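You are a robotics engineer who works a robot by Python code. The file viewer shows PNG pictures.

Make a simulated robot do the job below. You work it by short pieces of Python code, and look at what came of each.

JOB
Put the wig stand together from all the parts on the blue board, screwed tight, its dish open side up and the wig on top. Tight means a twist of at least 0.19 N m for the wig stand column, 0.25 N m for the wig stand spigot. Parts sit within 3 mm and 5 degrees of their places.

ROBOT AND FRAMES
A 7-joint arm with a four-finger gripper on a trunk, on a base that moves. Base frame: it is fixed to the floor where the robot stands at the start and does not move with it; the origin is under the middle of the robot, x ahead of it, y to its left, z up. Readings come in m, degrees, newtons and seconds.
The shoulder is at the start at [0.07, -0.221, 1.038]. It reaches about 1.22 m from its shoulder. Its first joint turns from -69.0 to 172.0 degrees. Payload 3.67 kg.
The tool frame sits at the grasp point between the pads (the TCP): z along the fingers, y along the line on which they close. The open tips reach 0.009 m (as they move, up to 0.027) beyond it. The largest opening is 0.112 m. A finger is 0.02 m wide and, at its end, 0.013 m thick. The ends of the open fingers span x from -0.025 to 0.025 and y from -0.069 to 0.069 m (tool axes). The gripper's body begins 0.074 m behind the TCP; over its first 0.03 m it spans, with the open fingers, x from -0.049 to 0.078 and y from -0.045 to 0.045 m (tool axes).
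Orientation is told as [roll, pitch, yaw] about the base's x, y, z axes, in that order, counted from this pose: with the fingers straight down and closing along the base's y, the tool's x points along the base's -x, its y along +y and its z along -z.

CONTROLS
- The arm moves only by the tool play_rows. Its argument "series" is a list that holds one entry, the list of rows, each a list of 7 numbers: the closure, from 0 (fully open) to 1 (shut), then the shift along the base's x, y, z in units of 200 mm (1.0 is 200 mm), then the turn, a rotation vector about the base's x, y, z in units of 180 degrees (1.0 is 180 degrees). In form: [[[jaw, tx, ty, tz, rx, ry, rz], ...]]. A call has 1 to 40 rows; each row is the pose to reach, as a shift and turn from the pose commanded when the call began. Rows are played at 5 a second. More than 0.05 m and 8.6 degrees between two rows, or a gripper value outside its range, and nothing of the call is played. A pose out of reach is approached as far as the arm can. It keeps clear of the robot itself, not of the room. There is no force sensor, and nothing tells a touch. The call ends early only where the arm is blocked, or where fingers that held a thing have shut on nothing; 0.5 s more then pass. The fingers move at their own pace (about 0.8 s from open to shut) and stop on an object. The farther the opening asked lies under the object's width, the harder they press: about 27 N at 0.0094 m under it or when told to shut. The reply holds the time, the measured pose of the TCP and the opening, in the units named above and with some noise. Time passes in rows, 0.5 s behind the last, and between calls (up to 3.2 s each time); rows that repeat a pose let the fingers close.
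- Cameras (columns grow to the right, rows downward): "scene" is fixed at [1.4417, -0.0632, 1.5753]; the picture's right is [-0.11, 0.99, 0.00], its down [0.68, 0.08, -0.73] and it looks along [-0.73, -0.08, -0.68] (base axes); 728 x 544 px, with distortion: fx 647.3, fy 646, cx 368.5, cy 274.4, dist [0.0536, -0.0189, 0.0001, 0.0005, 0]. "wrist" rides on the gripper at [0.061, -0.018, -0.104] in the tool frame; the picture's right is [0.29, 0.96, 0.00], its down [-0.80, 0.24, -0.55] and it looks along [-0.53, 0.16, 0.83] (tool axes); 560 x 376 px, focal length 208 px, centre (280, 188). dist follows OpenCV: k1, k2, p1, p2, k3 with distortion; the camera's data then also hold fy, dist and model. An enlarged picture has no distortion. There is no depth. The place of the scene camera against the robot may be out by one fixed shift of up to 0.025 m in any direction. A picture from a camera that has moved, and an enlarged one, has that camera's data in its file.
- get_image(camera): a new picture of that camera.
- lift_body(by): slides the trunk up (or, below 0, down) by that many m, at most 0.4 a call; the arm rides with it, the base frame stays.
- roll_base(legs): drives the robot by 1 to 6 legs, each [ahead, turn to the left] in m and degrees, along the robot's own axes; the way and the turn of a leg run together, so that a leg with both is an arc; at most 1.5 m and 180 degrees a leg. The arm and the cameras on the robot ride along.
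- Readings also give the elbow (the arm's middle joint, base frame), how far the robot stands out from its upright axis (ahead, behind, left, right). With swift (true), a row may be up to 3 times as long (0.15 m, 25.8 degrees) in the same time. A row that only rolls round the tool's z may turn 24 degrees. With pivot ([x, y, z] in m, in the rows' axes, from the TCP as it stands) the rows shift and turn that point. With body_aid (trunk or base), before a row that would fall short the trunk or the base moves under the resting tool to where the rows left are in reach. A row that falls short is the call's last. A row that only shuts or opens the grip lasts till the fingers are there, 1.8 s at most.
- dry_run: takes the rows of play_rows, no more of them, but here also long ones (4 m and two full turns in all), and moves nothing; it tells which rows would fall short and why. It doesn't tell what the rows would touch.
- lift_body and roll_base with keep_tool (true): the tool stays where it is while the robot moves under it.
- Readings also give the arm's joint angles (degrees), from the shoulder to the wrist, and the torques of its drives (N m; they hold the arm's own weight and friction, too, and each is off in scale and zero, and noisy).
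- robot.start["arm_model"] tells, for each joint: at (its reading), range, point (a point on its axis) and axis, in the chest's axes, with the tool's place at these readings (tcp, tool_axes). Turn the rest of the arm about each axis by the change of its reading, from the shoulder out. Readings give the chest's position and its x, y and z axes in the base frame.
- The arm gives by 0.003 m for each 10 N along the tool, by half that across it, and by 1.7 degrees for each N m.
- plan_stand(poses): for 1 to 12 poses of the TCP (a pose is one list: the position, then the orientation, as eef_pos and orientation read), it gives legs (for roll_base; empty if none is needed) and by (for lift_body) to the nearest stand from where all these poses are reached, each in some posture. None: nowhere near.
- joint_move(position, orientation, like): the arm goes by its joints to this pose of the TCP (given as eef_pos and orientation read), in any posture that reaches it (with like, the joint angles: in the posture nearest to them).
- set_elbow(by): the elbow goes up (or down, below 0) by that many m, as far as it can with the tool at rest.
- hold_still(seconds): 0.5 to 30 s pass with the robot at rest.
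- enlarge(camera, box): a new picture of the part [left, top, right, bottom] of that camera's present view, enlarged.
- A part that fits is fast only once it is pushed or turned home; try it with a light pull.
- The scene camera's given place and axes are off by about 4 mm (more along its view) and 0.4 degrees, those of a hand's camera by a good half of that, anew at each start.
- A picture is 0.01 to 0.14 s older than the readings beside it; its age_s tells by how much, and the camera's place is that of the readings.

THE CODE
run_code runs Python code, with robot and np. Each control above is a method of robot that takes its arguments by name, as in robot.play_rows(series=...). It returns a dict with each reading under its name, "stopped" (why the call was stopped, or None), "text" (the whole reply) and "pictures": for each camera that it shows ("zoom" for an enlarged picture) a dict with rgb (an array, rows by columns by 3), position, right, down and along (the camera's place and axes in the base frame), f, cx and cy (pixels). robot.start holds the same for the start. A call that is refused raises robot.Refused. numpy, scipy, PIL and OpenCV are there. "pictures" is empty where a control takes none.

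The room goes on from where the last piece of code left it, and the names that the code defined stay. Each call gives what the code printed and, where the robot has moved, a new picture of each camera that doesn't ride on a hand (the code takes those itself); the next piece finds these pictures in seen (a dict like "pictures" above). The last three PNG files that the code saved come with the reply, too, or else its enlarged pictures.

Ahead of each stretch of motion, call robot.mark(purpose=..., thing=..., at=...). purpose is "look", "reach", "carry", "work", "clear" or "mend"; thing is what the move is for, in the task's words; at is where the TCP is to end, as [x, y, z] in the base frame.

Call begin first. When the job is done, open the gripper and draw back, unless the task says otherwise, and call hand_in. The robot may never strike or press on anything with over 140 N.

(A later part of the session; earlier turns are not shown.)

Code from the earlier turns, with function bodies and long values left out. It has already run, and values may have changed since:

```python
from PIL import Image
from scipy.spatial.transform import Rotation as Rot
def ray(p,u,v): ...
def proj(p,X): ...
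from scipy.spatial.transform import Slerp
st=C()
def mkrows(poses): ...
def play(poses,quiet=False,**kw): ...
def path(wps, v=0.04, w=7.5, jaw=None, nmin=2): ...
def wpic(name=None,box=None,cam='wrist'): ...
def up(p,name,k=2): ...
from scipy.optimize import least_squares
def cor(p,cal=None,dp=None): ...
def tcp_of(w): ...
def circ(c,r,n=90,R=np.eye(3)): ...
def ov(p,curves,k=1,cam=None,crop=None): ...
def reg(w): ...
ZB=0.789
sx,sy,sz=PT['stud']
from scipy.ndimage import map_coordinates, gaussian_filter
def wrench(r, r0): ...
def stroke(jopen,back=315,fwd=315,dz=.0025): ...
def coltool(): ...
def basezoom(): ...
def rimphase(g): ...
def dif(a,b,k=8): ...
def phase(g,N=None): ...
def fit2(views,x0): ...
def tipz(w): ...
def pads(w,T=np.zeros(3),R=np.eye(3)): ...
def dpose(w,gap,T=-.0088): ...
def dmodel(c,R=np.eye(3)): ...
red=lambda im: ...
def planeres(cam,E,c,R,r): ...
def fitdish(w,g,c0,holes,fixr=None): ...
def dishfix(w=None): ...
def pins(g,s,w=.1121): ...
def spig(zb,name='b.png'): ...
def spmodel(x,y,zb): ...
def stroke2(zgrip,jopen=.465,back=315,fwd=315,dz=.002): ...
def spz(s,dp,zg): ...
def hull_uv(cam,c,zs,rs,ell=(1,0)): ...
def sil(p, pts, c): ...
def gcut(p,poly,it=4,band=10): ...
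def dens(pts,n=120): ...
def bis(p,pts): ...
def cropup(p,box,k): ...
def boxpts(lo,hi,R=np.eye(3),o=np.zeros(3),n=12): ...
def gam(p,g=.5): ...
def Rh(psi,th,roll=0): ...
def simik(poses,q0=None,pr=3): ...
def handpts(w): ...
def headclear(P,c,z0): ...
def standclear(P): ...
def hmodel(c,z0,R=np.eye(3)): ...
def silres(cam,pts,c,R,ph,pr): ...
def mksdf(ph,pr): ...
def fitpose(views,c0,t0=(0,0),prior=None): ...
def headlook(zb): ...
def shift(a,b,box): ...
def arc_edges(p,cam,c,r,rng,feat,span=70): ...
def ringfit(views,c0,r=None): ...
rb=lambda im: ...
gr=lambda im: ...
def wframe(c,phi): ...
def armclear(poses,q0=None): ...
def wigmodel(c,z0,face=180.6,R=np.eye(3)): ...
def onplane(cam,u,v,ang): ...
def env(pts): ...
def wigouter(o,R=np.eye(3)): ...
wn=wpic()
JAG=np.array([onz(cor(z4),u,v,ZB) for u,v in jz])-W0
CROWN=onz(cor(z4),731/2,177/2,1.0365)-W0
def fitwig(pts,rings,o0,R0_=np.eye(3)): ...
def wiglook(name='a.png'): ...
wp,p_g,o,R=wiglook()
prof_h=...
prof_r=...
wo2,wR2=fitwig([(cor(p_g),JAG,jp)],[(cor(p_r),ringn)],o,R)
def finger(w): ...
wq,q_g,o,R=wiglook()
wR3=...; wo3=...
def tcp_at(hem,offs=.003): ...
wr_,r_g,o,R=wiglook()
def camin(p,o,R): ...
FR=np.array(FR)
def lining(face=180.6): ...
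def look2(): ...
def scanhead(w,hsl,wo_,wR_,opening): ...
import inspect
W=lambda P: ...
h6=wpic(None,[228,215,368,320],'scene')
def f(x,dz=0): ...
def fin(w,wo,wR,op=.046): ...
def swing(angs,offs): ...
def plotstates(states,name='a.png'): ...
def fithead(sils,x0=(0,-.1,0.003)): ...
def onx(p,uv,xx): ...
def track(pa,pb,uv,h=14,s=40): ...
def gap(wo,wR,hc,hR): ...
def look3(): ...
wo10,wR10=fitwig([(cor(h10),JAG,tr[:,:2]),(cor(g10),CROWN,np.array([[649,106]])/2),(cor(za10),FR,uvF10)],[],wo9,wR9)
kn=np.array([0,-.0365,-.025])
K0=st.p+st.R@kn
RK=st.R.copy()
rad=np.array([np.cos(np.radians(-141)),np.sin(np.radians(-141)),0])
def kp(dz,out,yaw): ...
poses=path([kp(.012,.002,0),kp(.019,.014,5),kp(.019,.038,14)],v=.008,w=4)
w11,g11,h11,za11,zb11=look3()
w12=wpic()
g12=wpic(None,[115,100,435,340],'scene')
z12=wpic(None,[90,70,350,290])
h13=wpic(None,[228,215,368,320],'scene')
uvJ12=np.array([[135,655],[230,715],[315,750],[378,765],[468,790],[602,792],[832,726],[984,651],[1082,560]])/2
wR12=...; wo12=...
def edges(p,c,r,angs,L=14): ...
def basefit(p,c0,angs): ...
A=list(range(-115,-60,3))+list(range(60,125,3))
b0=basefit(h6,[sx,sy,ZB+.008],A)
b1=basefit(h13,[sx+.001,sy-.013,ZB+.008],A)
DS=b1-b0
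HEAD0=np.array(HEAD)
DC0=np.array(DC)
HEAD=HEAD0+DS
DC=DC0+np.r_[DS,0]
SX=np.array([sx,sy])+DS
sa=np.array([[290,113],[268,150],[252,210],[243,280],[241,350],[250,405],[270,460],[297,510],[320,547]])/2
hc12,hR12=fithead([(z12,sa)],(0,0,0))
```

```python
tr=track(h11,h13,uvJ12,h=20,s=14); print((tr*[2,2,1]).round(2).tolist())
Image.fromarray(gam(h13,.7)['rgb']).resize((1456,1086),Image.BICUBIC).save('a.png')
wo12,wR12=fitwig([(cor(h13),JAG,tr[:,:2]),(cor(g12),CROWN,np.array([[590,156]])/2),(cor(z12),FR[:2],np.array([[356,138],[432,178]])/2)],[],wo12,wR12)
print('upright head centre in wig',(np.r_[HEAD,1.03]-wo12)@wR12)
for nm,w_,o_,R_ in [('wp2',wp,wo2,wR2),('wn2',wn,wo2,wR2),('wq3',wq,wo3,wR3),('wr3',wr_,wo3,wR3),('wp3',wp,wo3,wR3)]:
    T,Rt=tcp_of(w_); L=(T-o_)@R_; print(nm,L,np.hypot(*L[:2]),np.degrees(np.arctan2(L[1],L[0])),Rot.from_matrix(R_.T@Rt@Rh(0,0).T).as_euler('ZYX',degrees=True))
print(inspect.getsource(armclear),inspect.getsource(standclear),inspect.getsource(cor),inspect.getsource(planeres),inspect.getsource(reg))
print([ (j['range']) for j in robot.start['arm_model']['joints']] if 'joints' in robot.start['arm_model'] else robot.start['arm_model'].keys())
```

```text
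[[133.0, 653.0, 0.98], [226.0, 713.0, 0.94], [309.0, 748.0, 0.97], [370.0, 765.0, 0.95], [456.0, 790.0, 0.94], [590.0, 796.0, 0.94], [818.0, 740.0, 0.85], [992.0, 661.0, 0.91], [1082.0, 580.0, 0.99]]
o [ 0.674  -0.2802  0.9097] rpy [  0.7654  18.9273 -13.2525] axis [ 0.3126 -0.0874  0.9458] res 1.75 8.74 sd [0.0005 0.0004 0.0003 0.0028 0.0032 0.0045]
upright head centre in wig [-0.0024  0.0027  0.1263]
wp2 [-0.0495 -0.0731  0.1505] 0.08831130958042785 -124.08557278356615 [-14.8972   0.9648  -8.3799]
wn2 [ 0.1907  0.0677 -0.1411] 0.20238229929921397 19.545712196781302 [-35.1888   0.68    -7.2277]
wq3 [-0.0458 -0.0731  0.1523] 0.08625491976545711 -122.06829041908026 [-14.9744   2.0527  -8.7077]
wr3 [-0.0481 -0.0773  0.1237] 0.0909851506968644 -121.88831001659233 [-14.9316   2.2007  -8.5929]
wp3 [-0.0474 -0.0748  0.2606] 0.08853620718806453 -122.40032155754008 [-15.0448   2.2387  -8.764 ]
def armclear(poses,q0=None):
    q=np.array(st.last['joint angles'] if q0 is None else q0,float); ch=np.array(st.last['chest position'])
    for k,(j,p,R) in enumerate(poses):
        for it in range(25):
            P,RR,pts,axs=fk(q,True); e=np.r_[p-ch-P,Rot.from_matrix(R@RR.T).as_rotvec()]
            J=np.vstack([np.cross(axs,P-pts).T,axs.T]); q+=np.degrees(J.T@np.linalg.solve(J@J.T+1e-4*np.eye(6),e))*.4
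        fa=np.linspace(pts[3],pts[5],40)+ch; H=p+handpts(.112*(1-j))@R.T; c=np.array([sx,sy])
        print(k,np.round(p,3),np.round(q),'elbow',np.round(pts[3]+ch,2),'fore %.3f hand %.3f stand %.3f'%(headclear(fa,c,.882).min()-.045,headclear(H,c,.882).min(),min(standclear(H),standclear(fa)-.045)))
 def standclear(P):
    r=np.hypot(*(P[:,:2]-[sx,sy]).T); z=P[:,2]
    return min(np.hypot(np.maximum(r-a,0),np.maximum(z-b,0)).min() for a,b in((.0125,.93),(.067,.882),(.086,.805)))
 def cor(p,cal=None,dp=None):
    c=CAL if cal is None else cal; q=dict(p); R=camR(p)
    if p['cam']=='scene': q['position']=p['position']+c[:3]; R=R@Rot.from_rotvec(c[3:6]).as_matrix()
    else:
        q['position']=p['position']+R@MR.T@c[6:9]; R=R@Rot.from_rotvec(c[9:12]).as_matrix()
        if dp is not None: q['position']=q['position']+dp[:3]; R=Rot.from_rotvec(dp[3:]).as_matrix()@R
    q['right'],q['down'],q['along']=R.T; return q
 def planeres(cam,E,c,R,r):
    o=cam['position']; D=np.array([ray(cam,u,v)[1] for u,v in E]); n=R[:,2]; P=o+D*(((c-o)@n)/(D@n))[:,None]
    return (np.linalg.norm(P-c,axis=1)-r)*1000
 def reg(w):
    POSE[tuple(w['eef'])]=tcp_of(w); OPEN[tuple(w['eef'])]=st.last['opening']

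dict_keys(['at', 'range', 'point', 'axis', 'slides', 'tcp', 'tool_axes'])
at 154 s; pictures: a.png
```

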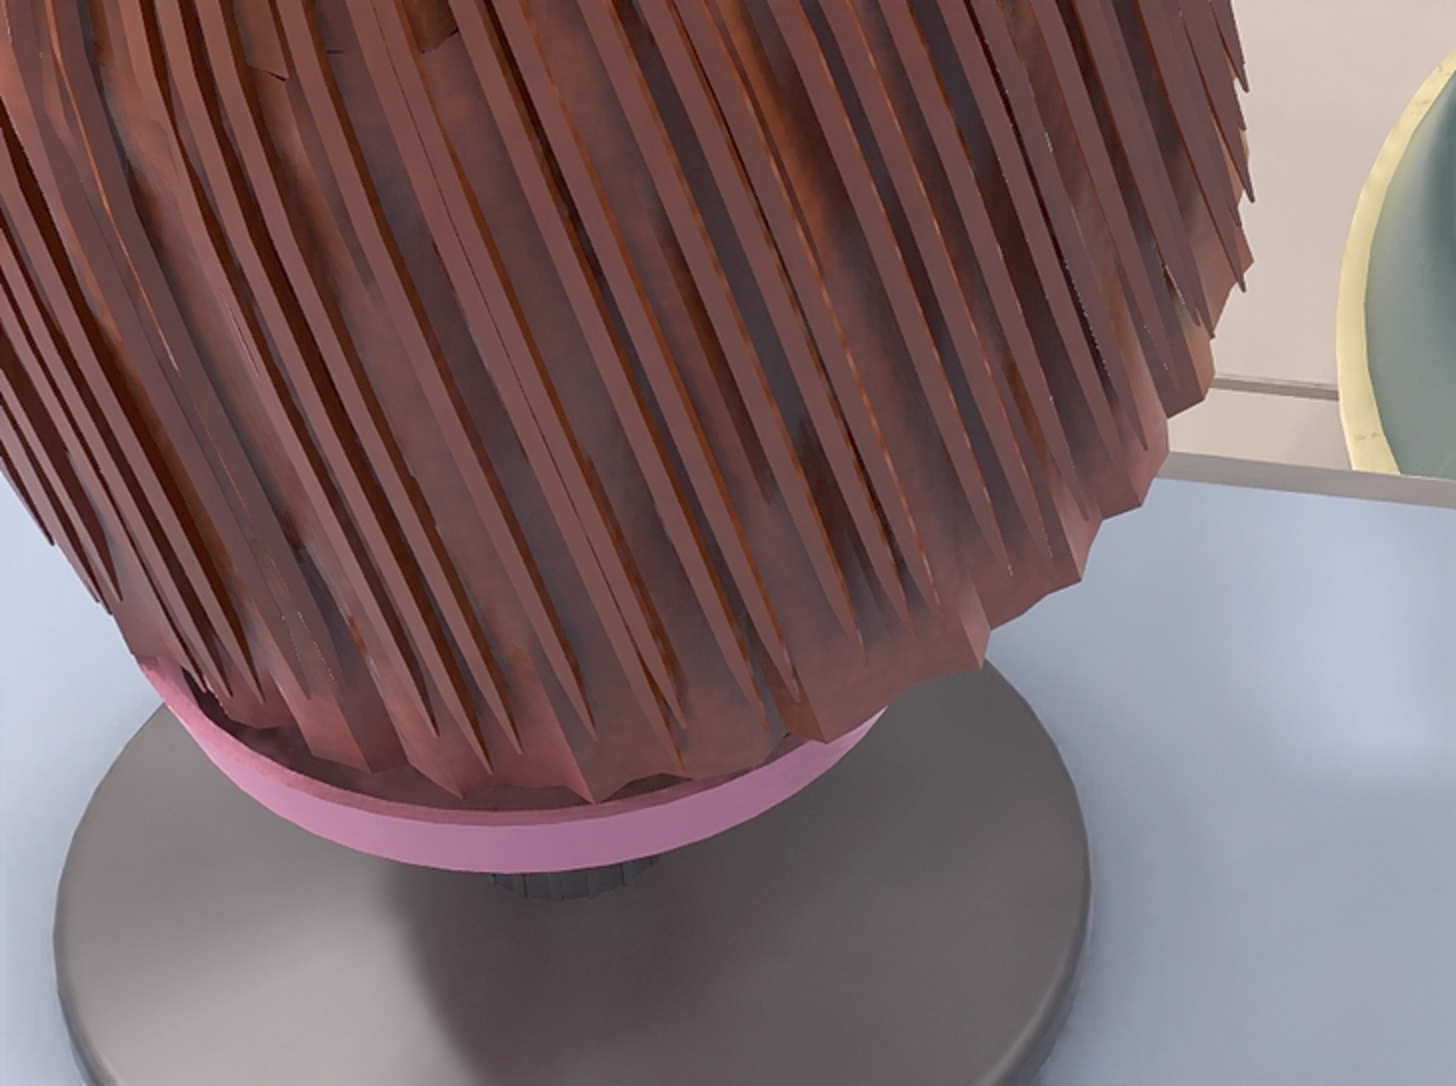

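```python
sx0,sy0=sx,sy; sx,sy=SX
uvJ13=np.array([[133,655],[226,718],[309,752],[370,772],[460,797],[595,802],[825,742],[981,668],[1082,580]])/2
wo12,wR12=fitwig([(cor(h13),JAG,uvJ13),(cor(g12),CROWN,np.array([[590,156]])/2),(cor(z12),FR[:2],np.array([[356,138],[432,178]])/2)],[],wo12,wR12)
from scipy.spatial import cKDTree
WP=[]
for h in np.arange(0,.25,.004):
    ro=np.interp(h,[0,.12,.16,.18,.21,.23,.25],[.104,.102,.098,.092,.075,.055,.02]); ri=np.interp(h,[0,.14,.18,.22,.25],[.084,.083,.075,.05,0])
    for a in np.radians(np.arange(-180,180,2.)):
        if h<.174 and abs(a)>np.radians(121): continue
        for r in np.linspace(ri,ro,5): WP.append([r*np.cos(a),r*np.sin(a),h])
WT=cKDTree(WP)
def wigclear(poses,wo,wR): return [round(WT.query((p+handpts(.112*(1-j))@R.T-wo)@wR)[0].min(),4) for j,p,R in poses]
nW=np.array([np.cos(np.radians(-105)),np.sin(np.radians(-105)),0]); tW=np.array([-nW[1],nW[0],0])
def gp(wo,wR,n,t,h=.028): return (wo+wR@(nW*n+tW*t+[0,0,h]),wR@Rh(-15,0))
J36=1-.036/.112
pre=gp(wo12,wR12,.092,-.075); grasp=gp(wo12,wR12,.091,-.020)
print(pre[0],grasp[0],Rot.from_matrix(pre[1]@Rh(0,0).T).as_euler('ZYX',degrees=True))
mid=(np.array([.575,-.362,1.045]),Slerp([0,1],Rot.from_matrix([st.R,pre[1]]))(.55).as_matrix())
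poses=path([mid,pre],v=.03,w=7,jaw=J36)
armclear(poses+[(J36,*grasp)]); print(wigclear(poses+[(J36,*grasp)],wo12,wR12))
wRL=Rot.from_rotvec([0,0,np.radians(-8)]).as_matrix()
fins=[(j,*gp(np.r_[HEAD,z],wRL,n,-.02)) for z in(.91,.89) for j,n in((1-.008/.112,.088),(1-.05/.112,.102))]
armclear(fins); print(robot.start['arm_model']['range'])
print(robot.dry_run(series=[mkrows(poses+[(J36,*grasp)]+fins)])['text'])
```

```text
o [ 0.6753 -0.2797  0.9097] rpy [  0.8897  18.7002 -13.0078] axis [ 0.3089 -0.0873  0.9471] res 1.37 7.79 sd [0.0005 0.0004 0.0003 0.0024 0.0031 0.0047]
[ 0.5791 -0.3292  0.966 ] [ 0.6253 -0.3535  0.9487] [-28.8225  18.2702  -4.1533]
0 [ 0.618 -0.377  1.098] [ 87.  75. 101. 115.  22.  27.  71.] elbow [ 0.02 -0.72  1.04] fore 0.222 hand 0.016 stand 0.164
1 [ 0.6   -0.375  1.087] [ 86.  75. 102. 119.  21.  37.  73.] elbow [ 0.02 -0.72  1.04] fore 0.232 hand 0.026 stand 0.160
2 [ 0.587 -0.371  1.074] [ 86.  75. 101. 123.  20.  46.  75.] elbow [ 0.02 -0.71  1.04] fore 0.238 hand 0.034 stand 0.155
3 [ 0.578 -0.366  1.059] [ 86.  73. 101. 125.  19.  56.  77.] elbow [ 0.03 -0.71  1.04] fore 0.238 hand 0.037 stand 0.147
4 [ 0.575 -0.361  1.042] [ 86.  71. 100. 126.  18.  65.  78.] elbow [ 0.06 -0.7   1.03] fore 0.232 hand 0.033 stand 0.136
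5 [ 0.575 -0.354  1.024] [ 86.  67.  99. 126.  17.  74.  80.] elbow [ 0.08 -0.69  1.03] fore 0.223 hand 0.027 stand 0.122
6 [ 0.576 -0.345  1.002] [ 85.  64.  98. 125.  17.  82.  81.] elbow [ 0.11 -0.67  1.02] fore 0.212 hand 0.021 stand 0.099
7 [ 0.578 -0.334  0.978] [ 84.  60.  97. 123.  16.  90.  83.] elbow [ 0.14 -0.65  1.02] fore 0.202 hand 0.020 stand 0.075
8 [ 0.579 -0.329  0.966] [ 84.  58.  97. 123.  16.  94.  84.] elbow [ 0.15 -0.64  1.01] fore 0.197 hand 0.020 stand 0.064
9 [ 0.625 -0.353  0.949] [ 83.  57.  96. 116.  15.  88.  83.] elbow [ 0.16 -0.64  1.01] fore 0.148 hand 0.000 stand 0.034
[np.float64(0.0137), np.float64(0.0252), np.float64(0.0334), np.float64(0.042), np.float64(0.0389), np.float64(0.0345), np.float64(0.0316), np.float64(0.0268), np.float64(0.0233), np.float64(0.0052)]
0 [ 0.659 -0.361  0.938] [ 67.  57. 107. 113. -12.  77.  88.] elbow [ 0.14 -0.64  0.93] fore 0.144 hand 0.003 stand 0.031
1 [ 0.654 -0.374  0.938] [ 67.  59. 107. 113. -12.  76.  88.] elbow [ 0.13 -0.65  0.93] fore 0.149 hand -0.003 stand 0.030
2 [ 0.659 -0.361  0.918] [ 66.  57. 106. 112. -14.  76.  89.] elbow [ 0.14 -0.64  0.92] fore 0.150 hand 0.012 stand 0.012
3 [ 0.654 -0.374  0.918] [ 65.  58. 106. 113. -14.  75.  90.] elbow [ 0.13 -0.65  0.92] fore 0.155 hand 0.006 stand 0.010
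[[-66.0, 170.0], [-23.0, 147.0], [-147.0, 147.0], [2.0, 144.0], [-164.0, 164.0], [-115.0, 115.0], [-172.0, 172.0]]
every row is in reach
at 154 s; pictures: scene
```

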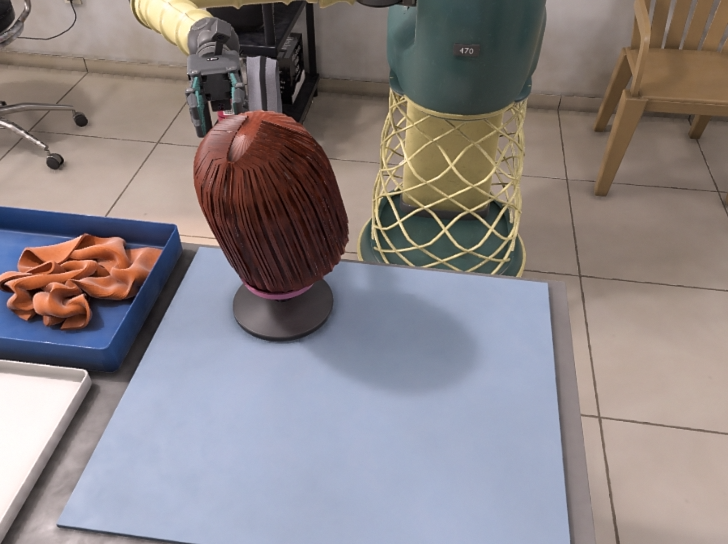

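```python
HG=.019
pre=gp(wo12,wR12,.092,-.068,HG); grasp=gp(wo12,wR12,.091,-.020,HG)
mid=(np.array([.582,-.362,1.045]),Slerp([0,1],Rot.from_matrix([st.R,pre[1]]))(.52).as_matrix())
poses=path([mid,pre],v=.03,w=7,jaw=J36)
armclear(poses[-4:]+[(J36,*grasp)]); print(wigclear(poses+[(J36,*grasp)],wo12,wR12))
robot.mark(purpose='mend',thing='wig',at=grasp[0].tolist())
play(poses); rfree2=st.last
w14=wpic(); reg(w14); print(tcp_of(w14)[0],st.p)
EDGE=np.array([[r*np.cos(a),r*np.sin(a),h] for a in np.radians([-120,120]) for r in(.0875,.097) for h in np.arange(0,.1,.004)])
Image.fromarray(ov(gam(w14,.5),[circ(wo12,.0875,120,wR12),wo12+EDGE@wR12.T,circ([*HEAD,.882],.0455,90),circ(DC,.066,120)],2)).save('a.png')
h14=wpic(None,[228,215,368,320],'scene'); print(shift(h13,h14,(200,250,500,400)))
```

```text
0 [ 0.582 -0.353  1.017] [ 83.  67. 101. 125.  17.  74.  79.] elbow [ 0.09 -0.69  1.02] fore 0.215 hand 0.020 stand 0.113
1 [ 0.582 -0.345  0.994] [ 83.  63. 100. 124.  16.  82.  81.] elbow [ 0.11 -0.67  1.01] fore 0.206 hand 0.017 stand 0.090
2 [ 0.582 -0.336  0.968] [ 82.  60.  99. 123.  15.  90.  83.] elbow [ 0.14 -0.65  1.01] fore 0.197 hand 0.019 stand 0.065
3 [ 0.582 -0.332  0.955] [ 81.  58.  98. 122.  15.  93.  84.] elbow [ 0.15 -0.64  1.  ] fore 0.193 hand 0.021 stand 0.054
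4 [ 0.623 -0.353  0.94 ] [ 81.  57.  98. 116.  14.  88.  83.] elbow [ 0.16 -0.64  1.  ] fore 0.151 hand 0.005 stand 0.026
[np.float64(0.0124), np.float64(0.022), np.float64(0.0293), np.float64(0.0365), np.float64(0.0324), np.float64(0.0283), np.float64(0.025), np.float64(0.02), np.float64(0.0171), np.float64(0.0055)]
t 155.8 pos [0.5791, -0.332, 0.9544] ori [11.9, 71.2, 163.8] open 0.0371 stop None
  q [80.5, 57.9, 98.6, 122.3, 14.2, 93.4, 83.8] tau [25.51, 4.74, 13.55, 4.8, -1.34, 0.02, -0.16] elbow [0.1519, -0.6449, 1.0013] chest [-0.2209, -0.0006, 1.0464]
[ 0.5816 -0.3309  0.954 ] [ 0.5822 -0.3316  0.9553]
(array([ 0.3 , -0.36], dtype=float32), 0.99)
at 156 s; pictures: scene, a.png
```

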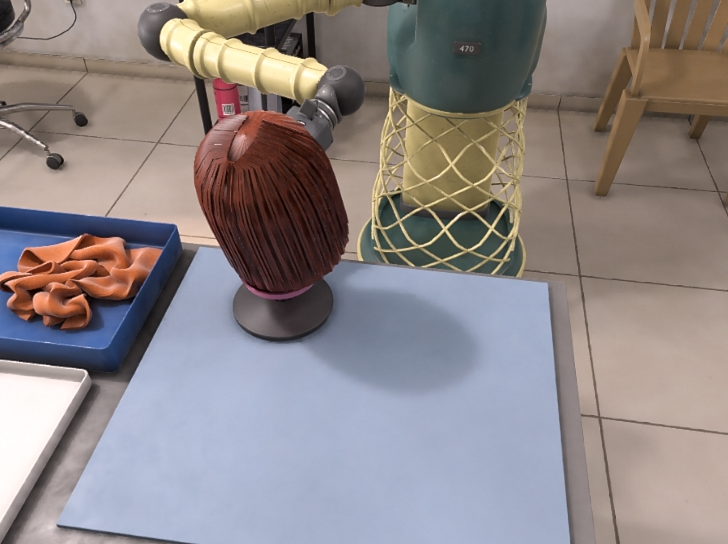

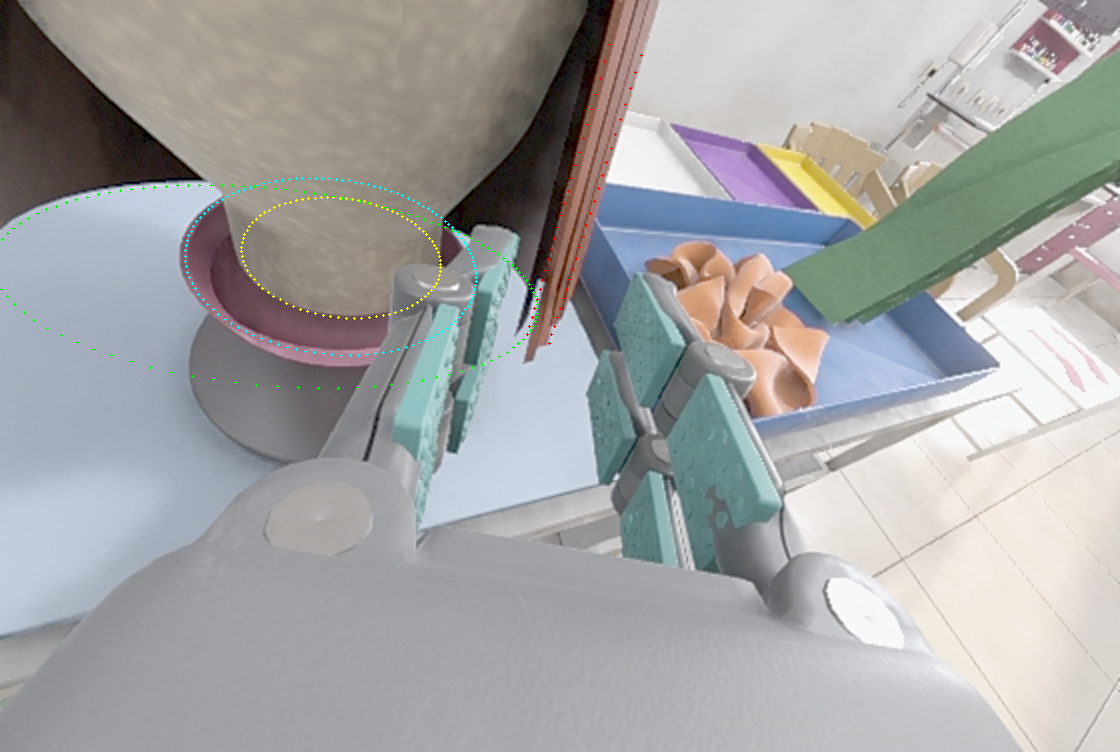

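```python
z14=wpic(None,[0,0,300,200])
poses=path([grasp],v=.025)
g2=gp(wo12,wR12,.0895,-.020,HG)
poses+=[(1,g2[0],g2[1]),(1,g2[0],g2[1])]
robot.mark(purpose='mend',thing='wig',at=g2[0].tolist())
play(poses)
w15=wpic(); reg(w15); print(tcp_of(w15)[0],st.p,wrench(st.last,rfree2))
h15=wpic(None,[228,215,368,320],'scene'); g15=wpic(None,[115,100,435,340],'scene'); print(shift(h13,h15,(200,250,500,400)),shift(h13,h15,(10,400,110,540)))
z15=wpic(None,[0,0,330,230])
Image.fromarray(ov(gam(w15,.5),[circ(wo12,.0875,120,wR12),wo12+EDGE@wR12.T,circ([*HEAD,.882],.0455,90),circ(DC,.066,120)],2)).save('a.png')
up(gam(z14,.5),'b.png'); up(gam(g15,.7),'c.png')
```

```text
t 157.0 pos [0.6203, -0.3503, 0.9389] ori [11.8, 71.1, 163.6] open 0.0093 stop None
  q [80.3, 57.2, 97.6, 116.4, 13.6, 88.1, 83.5] tau [26.41, 7.33, 12.84, 3.23, -1.13, 0.35, -0.19] elbow [0.1522, -0.6398, 0.9995] chest [-0.2209, -0.0006, 1.0464]
[ 0.6212 -0.3498  0.9383] [ 0.6232 -0.3514  0.9401] [-0.5267  3.8171 -0.2487 -0.2781 -0.3406 -0.3553]
(array([-10.67,   3.93], dtype=float32), 0.86) (array([-0.02,  0.  ], dtype=float32), 1.0)
at 157 s; pictures: scene, a.png, b.png, c.png
```

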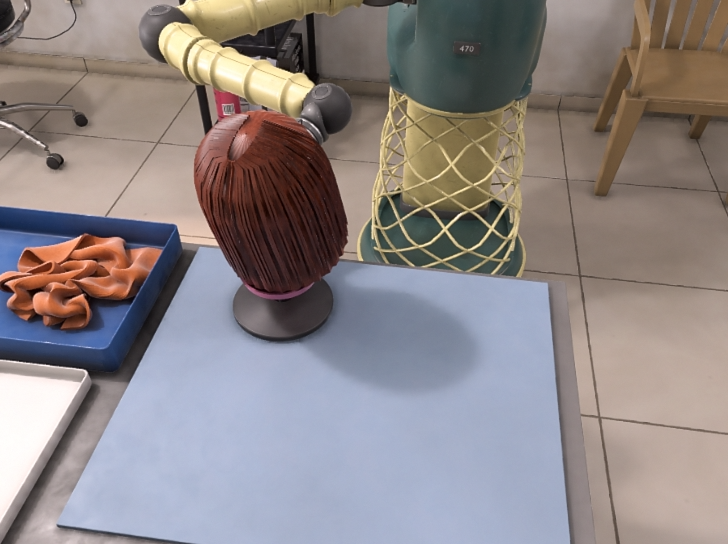

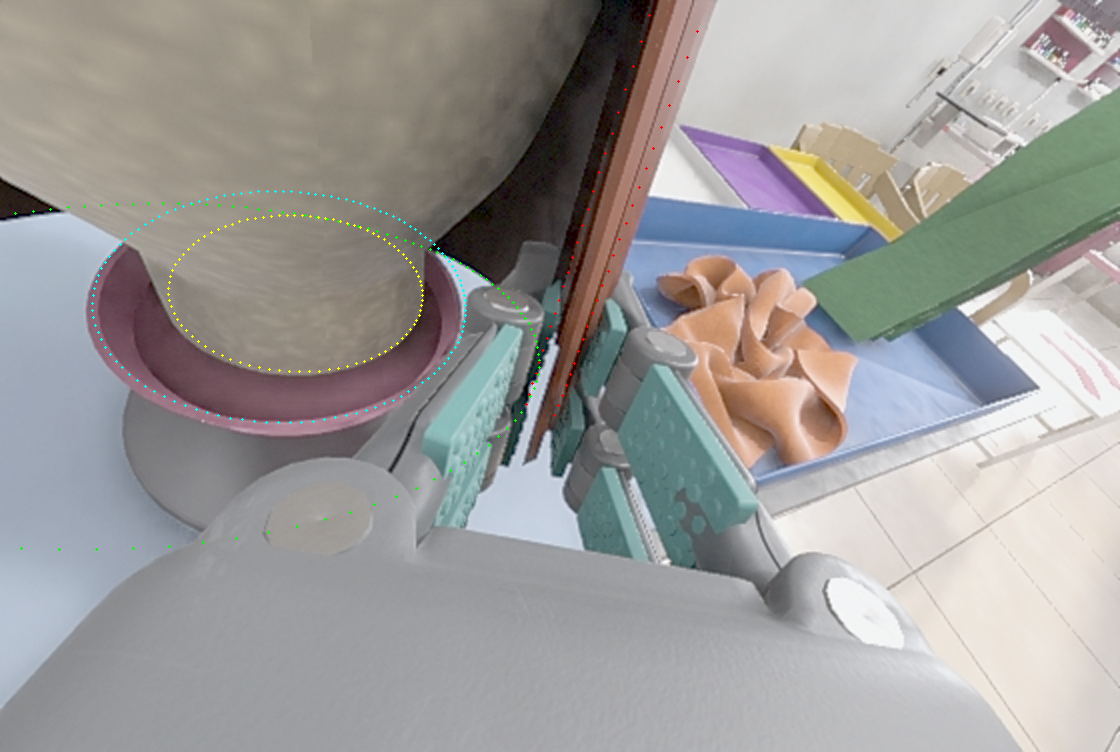

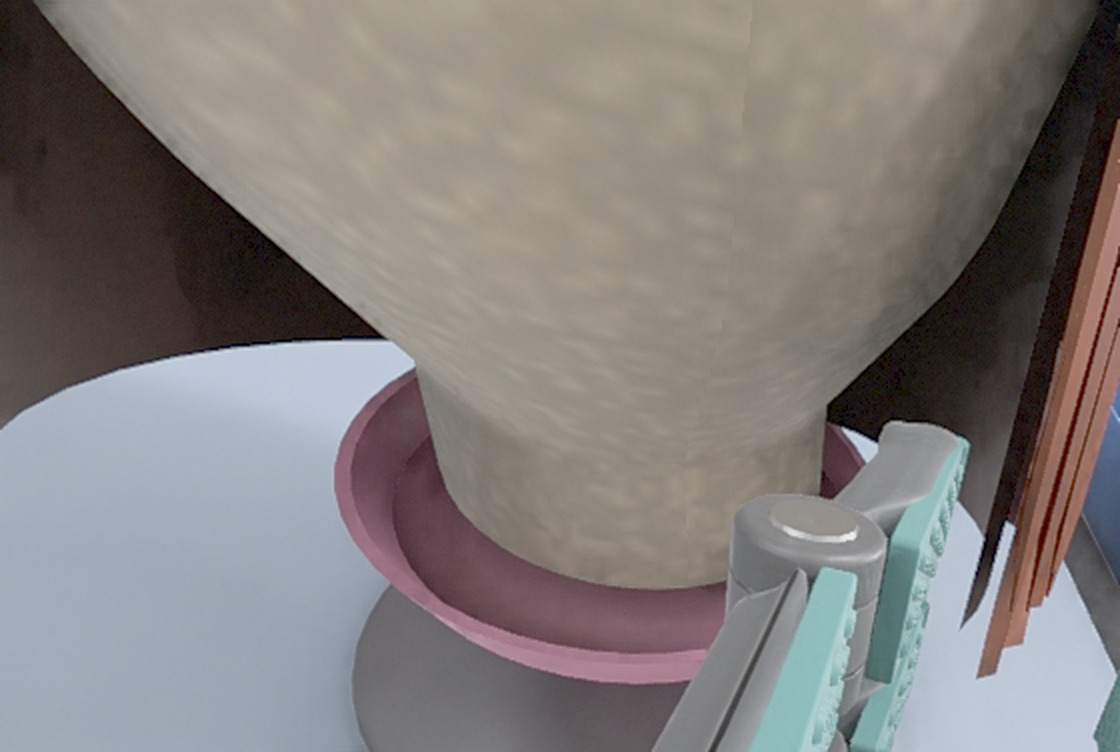

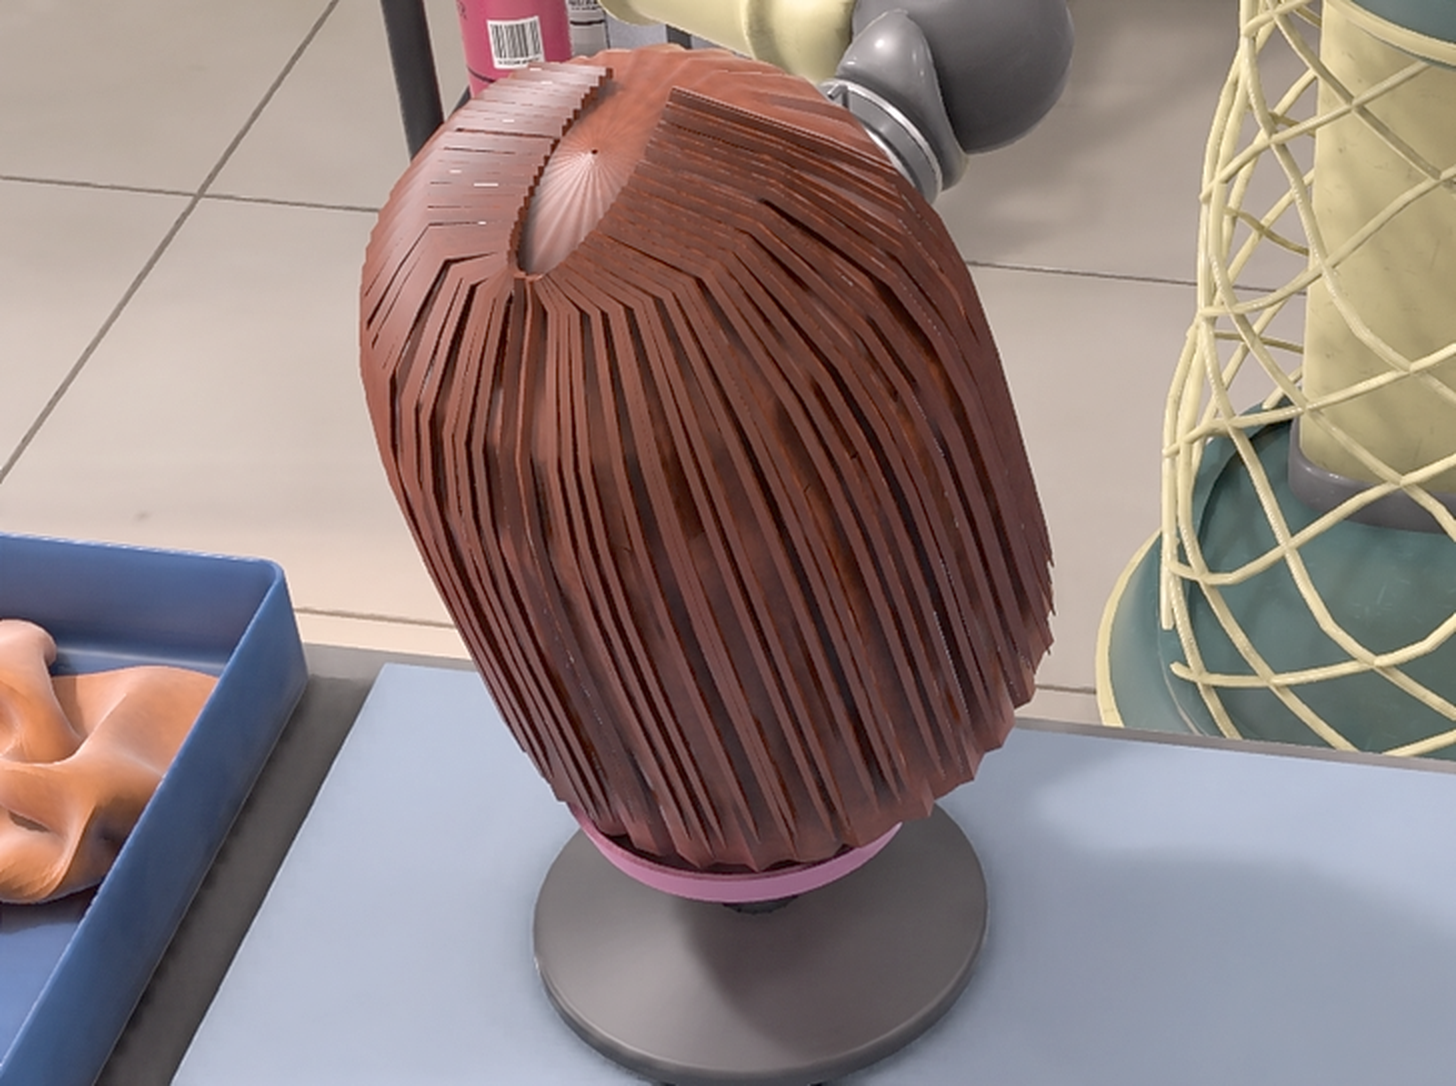

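```python
tr=track(h13,h15,uvJ13,h=10,s=14); print((tr*[2,2,1]).round(2).tolist())
wo15,wR15=fitwig([(cor(h15),JAG[tr[:,2]>.9],tr[tr[:,2]>.9,:2]),(cor(g15),CROWN,np.array([[594,151]])/2)],[(cor(w15),np.array([[5,220],[35,215],[60,213],[440,257],[465,267],[485,280]])/2)],wo12,wR12)
print('head centre in wig',(np.r_[HEAD,1.03]-wo15)@wR15)
Image.fromarray(ov(gam(h15,.7),[wo15+JAG@wR15.T],2)).save('a.png')
Image.fromarray(ov(gam(w15,.5),[circ(wo15,.0875,120,wR15),wo15+EDGE@wR15.T,circ([*HEAD,.882],.0455,90),circ(DC,.066,120)],2)).save('b.png')
```

```text
[[139.0, 665.0, 0.98], [226.0, 718.0, 0.87], [281.0, 738.0, 0.91], [344.0, 764.0, 0.73], [434.0, 795.0, 0.96], [569.0, 804.0, 0.94], [801.0, 750.0, 0.81], [997.0, 684.0, 0.92], [1060.0, 594.0, 0.98]]
o [ 0.6745 -0.2803  0.9078] rpy [  0.4099  17.864  -14.8279] axis [ 0.2947 -0.0854  0.9518] res 3.09 19.63 sd [0.0003 0.0004 0.0004 0.0025 0.0047 0.0053]
head centre in wig [-0.0013  0.003   0.128 ]
at 157 s; pictures: a.png, b.png
```

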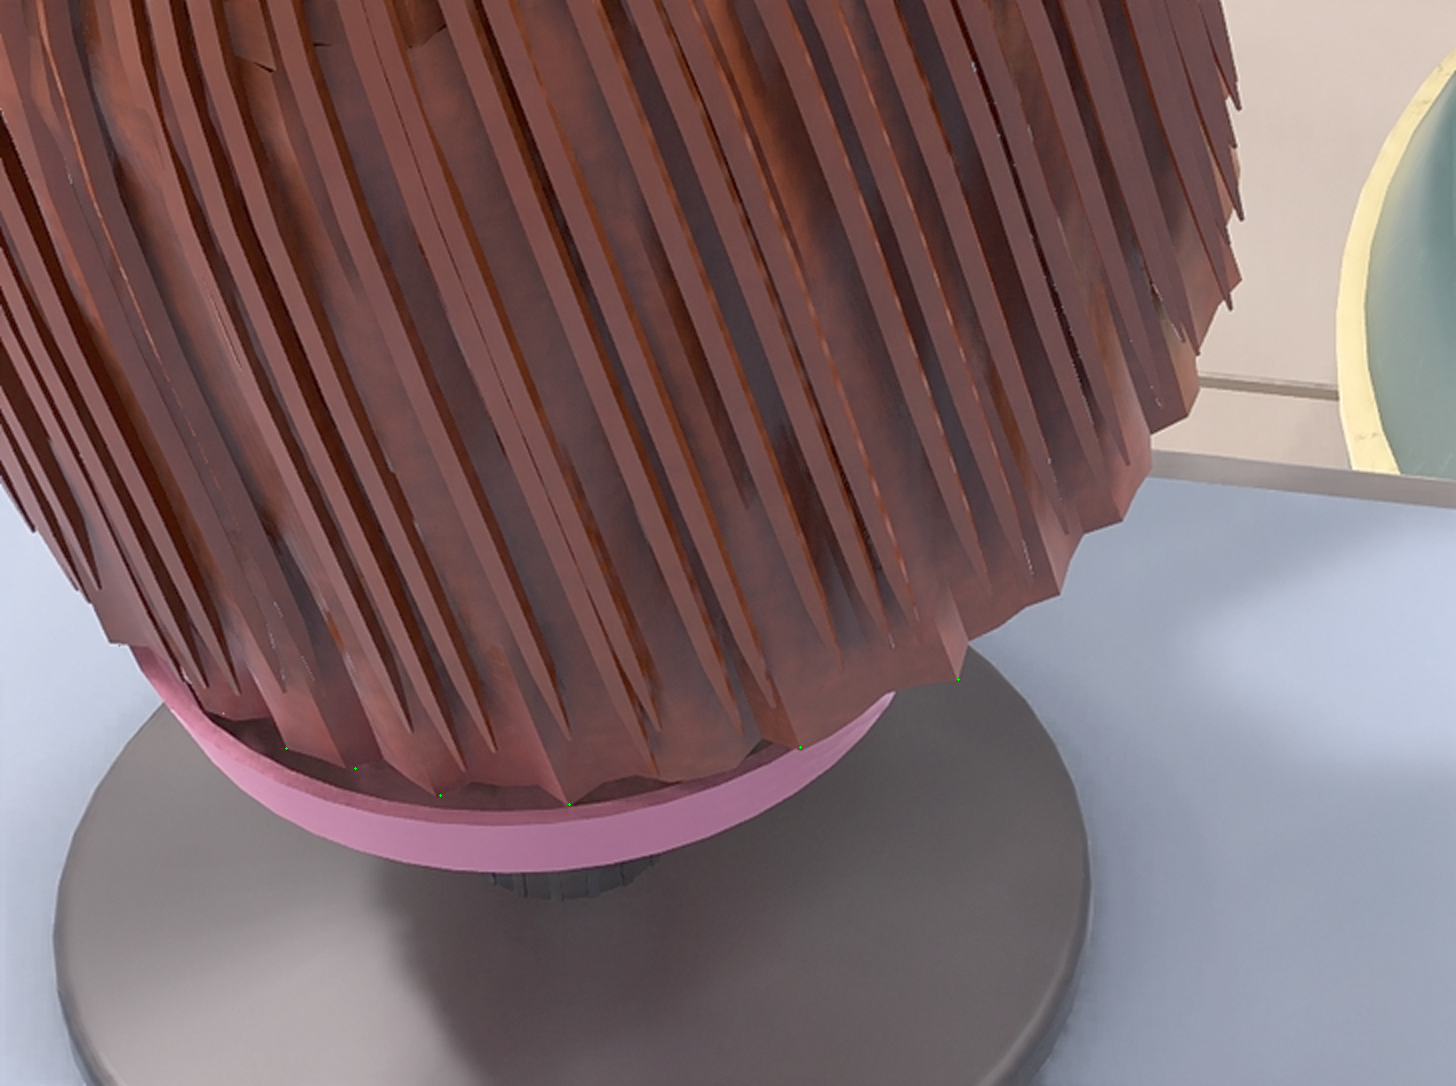

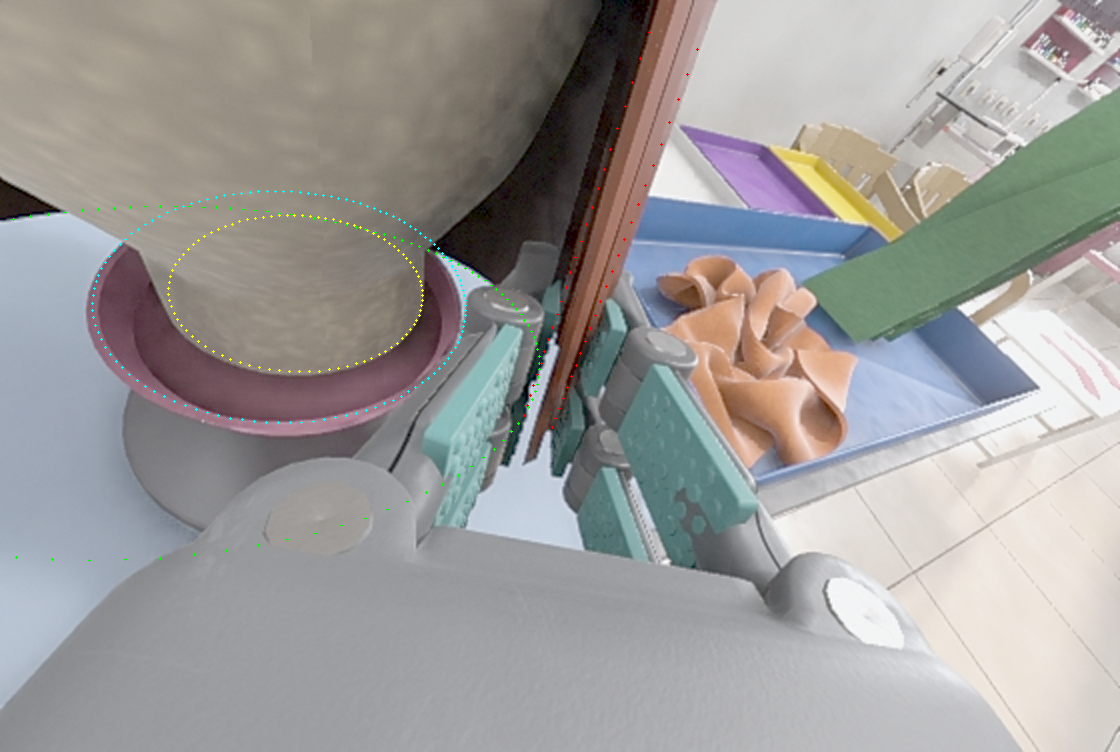

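```python
T,Rt=tcp_of(w15); Gp=(st.p-wo15)@wR15; GR=wR15.T@st.R     # commanded hand pose in the wig frame
wRL=Rot.from_rotvec([0,0,np.radians(-12)]).as_matrix(); sl=Slerp([0,1],Rot.from_matrix([wR15,wRL]))
C=np.r_[HEAD,1.03]; c0=(C-wo15)@wR15; c1=np.array([0,0,1.03-.912])
poses=[]
for a,b in [(0.02,.35),(.1,.8),(.27,1),(.5,1),(.73,1),(.91,1),(1,1)]:
    R=sl(a).as_matrix(); o=C-R@(c0+(c1-c0)*b); poses.append((1,o+R@Gp,R@GR))
armclear([(.92,p,R) for j,p,R in poses])
robot.mark(purpose='mend',thing='wig',at=poses[-1][1].tolist())
play(poses); rfree3=st.last
def look4(r0):
    w=wpic(); reg(w); T,Rt=tcp_of(w); print(T,st.p,np.degrees(Rot.from_matrix(Rt@st.R.T).as_rotvec()),wrench(st.last,r0))
    h=wpic(None,[210,215,365,331],'scene'); g=wpic(None,[115,90,448,340],'scene'); z=wpic(None,[0,0,330,230]); return w,h,g,z
w16,h16,g16,z16=look4(rfree2); wo16,wR16=o,R
Image.fromarray(ov(gam(h16,.7),[o+JAG@R.T,circ(DC,.066,120)],2)).save('a.png')
Image.fromarray(ov(gam(w16,.5),[circ(o,.0875,120,R),o+EDGE@R.T,circ([*HEAD,.882],.0455,90),circ(DC,.066,120)],2)).save('b.png')
Image.fromarray(ov(gam(g16,.7),[[o+R@CROWN]],2)).save('c.png')
```

```text
0 [ 0.625 -0.351  0.943] [ 80.  57.  98. 116.  13.  88.  83.] elbow [ 0.16 -0.64  1.  ] fore 0.149 hand 0.013 stand 0.034
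1 [ 0.628 -0.351  0.946] [ 80.  57.  97. 116.  12.  87.  84.] elbow [ 0.16 -0.64  1.  ] fore 0.148 hand 0.010 stand 0.036
2 [ 0.633 -0.352  0.945] [ 80.  57.  97. 115.   8.  86.  85.] elbow [ 0.16 -0.64  0.99] fore 0.147 hand 0.007 stand 0.034
3 [ 0.64  -0.354  0.941] [ 79.  57.  96. 115.   2.  84.  88.] elbow [ 0.16 -0.64  0.99] fore 0.147 hand 0.007 stand 0.030
4 [ 0.647 -0.357  0.937] [ 78.  57.  95. 114.  -3.  82.  90.] elbow [ 0.15 -0.64  0.98] fore 0.146 hand 0.006 stand 0.028
5 [ 0.653 -0.359  0.935] [ 77.  57.  95. 113.  -7.  81.  92.] elbow [ 0.15 -0.64  0.98] fore 0.145 hand 0.005 stand 0.027
6 [ 0.656 -0.36   0.934] [ 76.  57.  94. 112.  -9.  81.  93.] elbow [ 0.15 -0.64  0.98] fore 0.145 hand 0.005 stand 0.027
t 159.0 pos [0.6541, -0.3594, 0.9315] ori [25.5, 89.0, -179.7] open 0.0093 stop None
  q [76.0, 57.0, 94.7, 112.6, -9.4, 80.7, 93.0] tau [29.89, 9.02, 15.02, 5.32, -1.68, 0.19, 0.17] elbow [0.1555, -0.6401, 0.9745] chest [-0.2207, -0.0007, 1.0465]
[ 0.6547 -0.3583  0.9324] [ 0.6559 -0.3597  0.9337] [-0.1655  0.2898 -0.0234] [ 5.7221  6.2204 -5.0639 -0.6109 -0.4838 -1.6386]
at 159 s; pictures: scene, a.png, b.png, c.png
```

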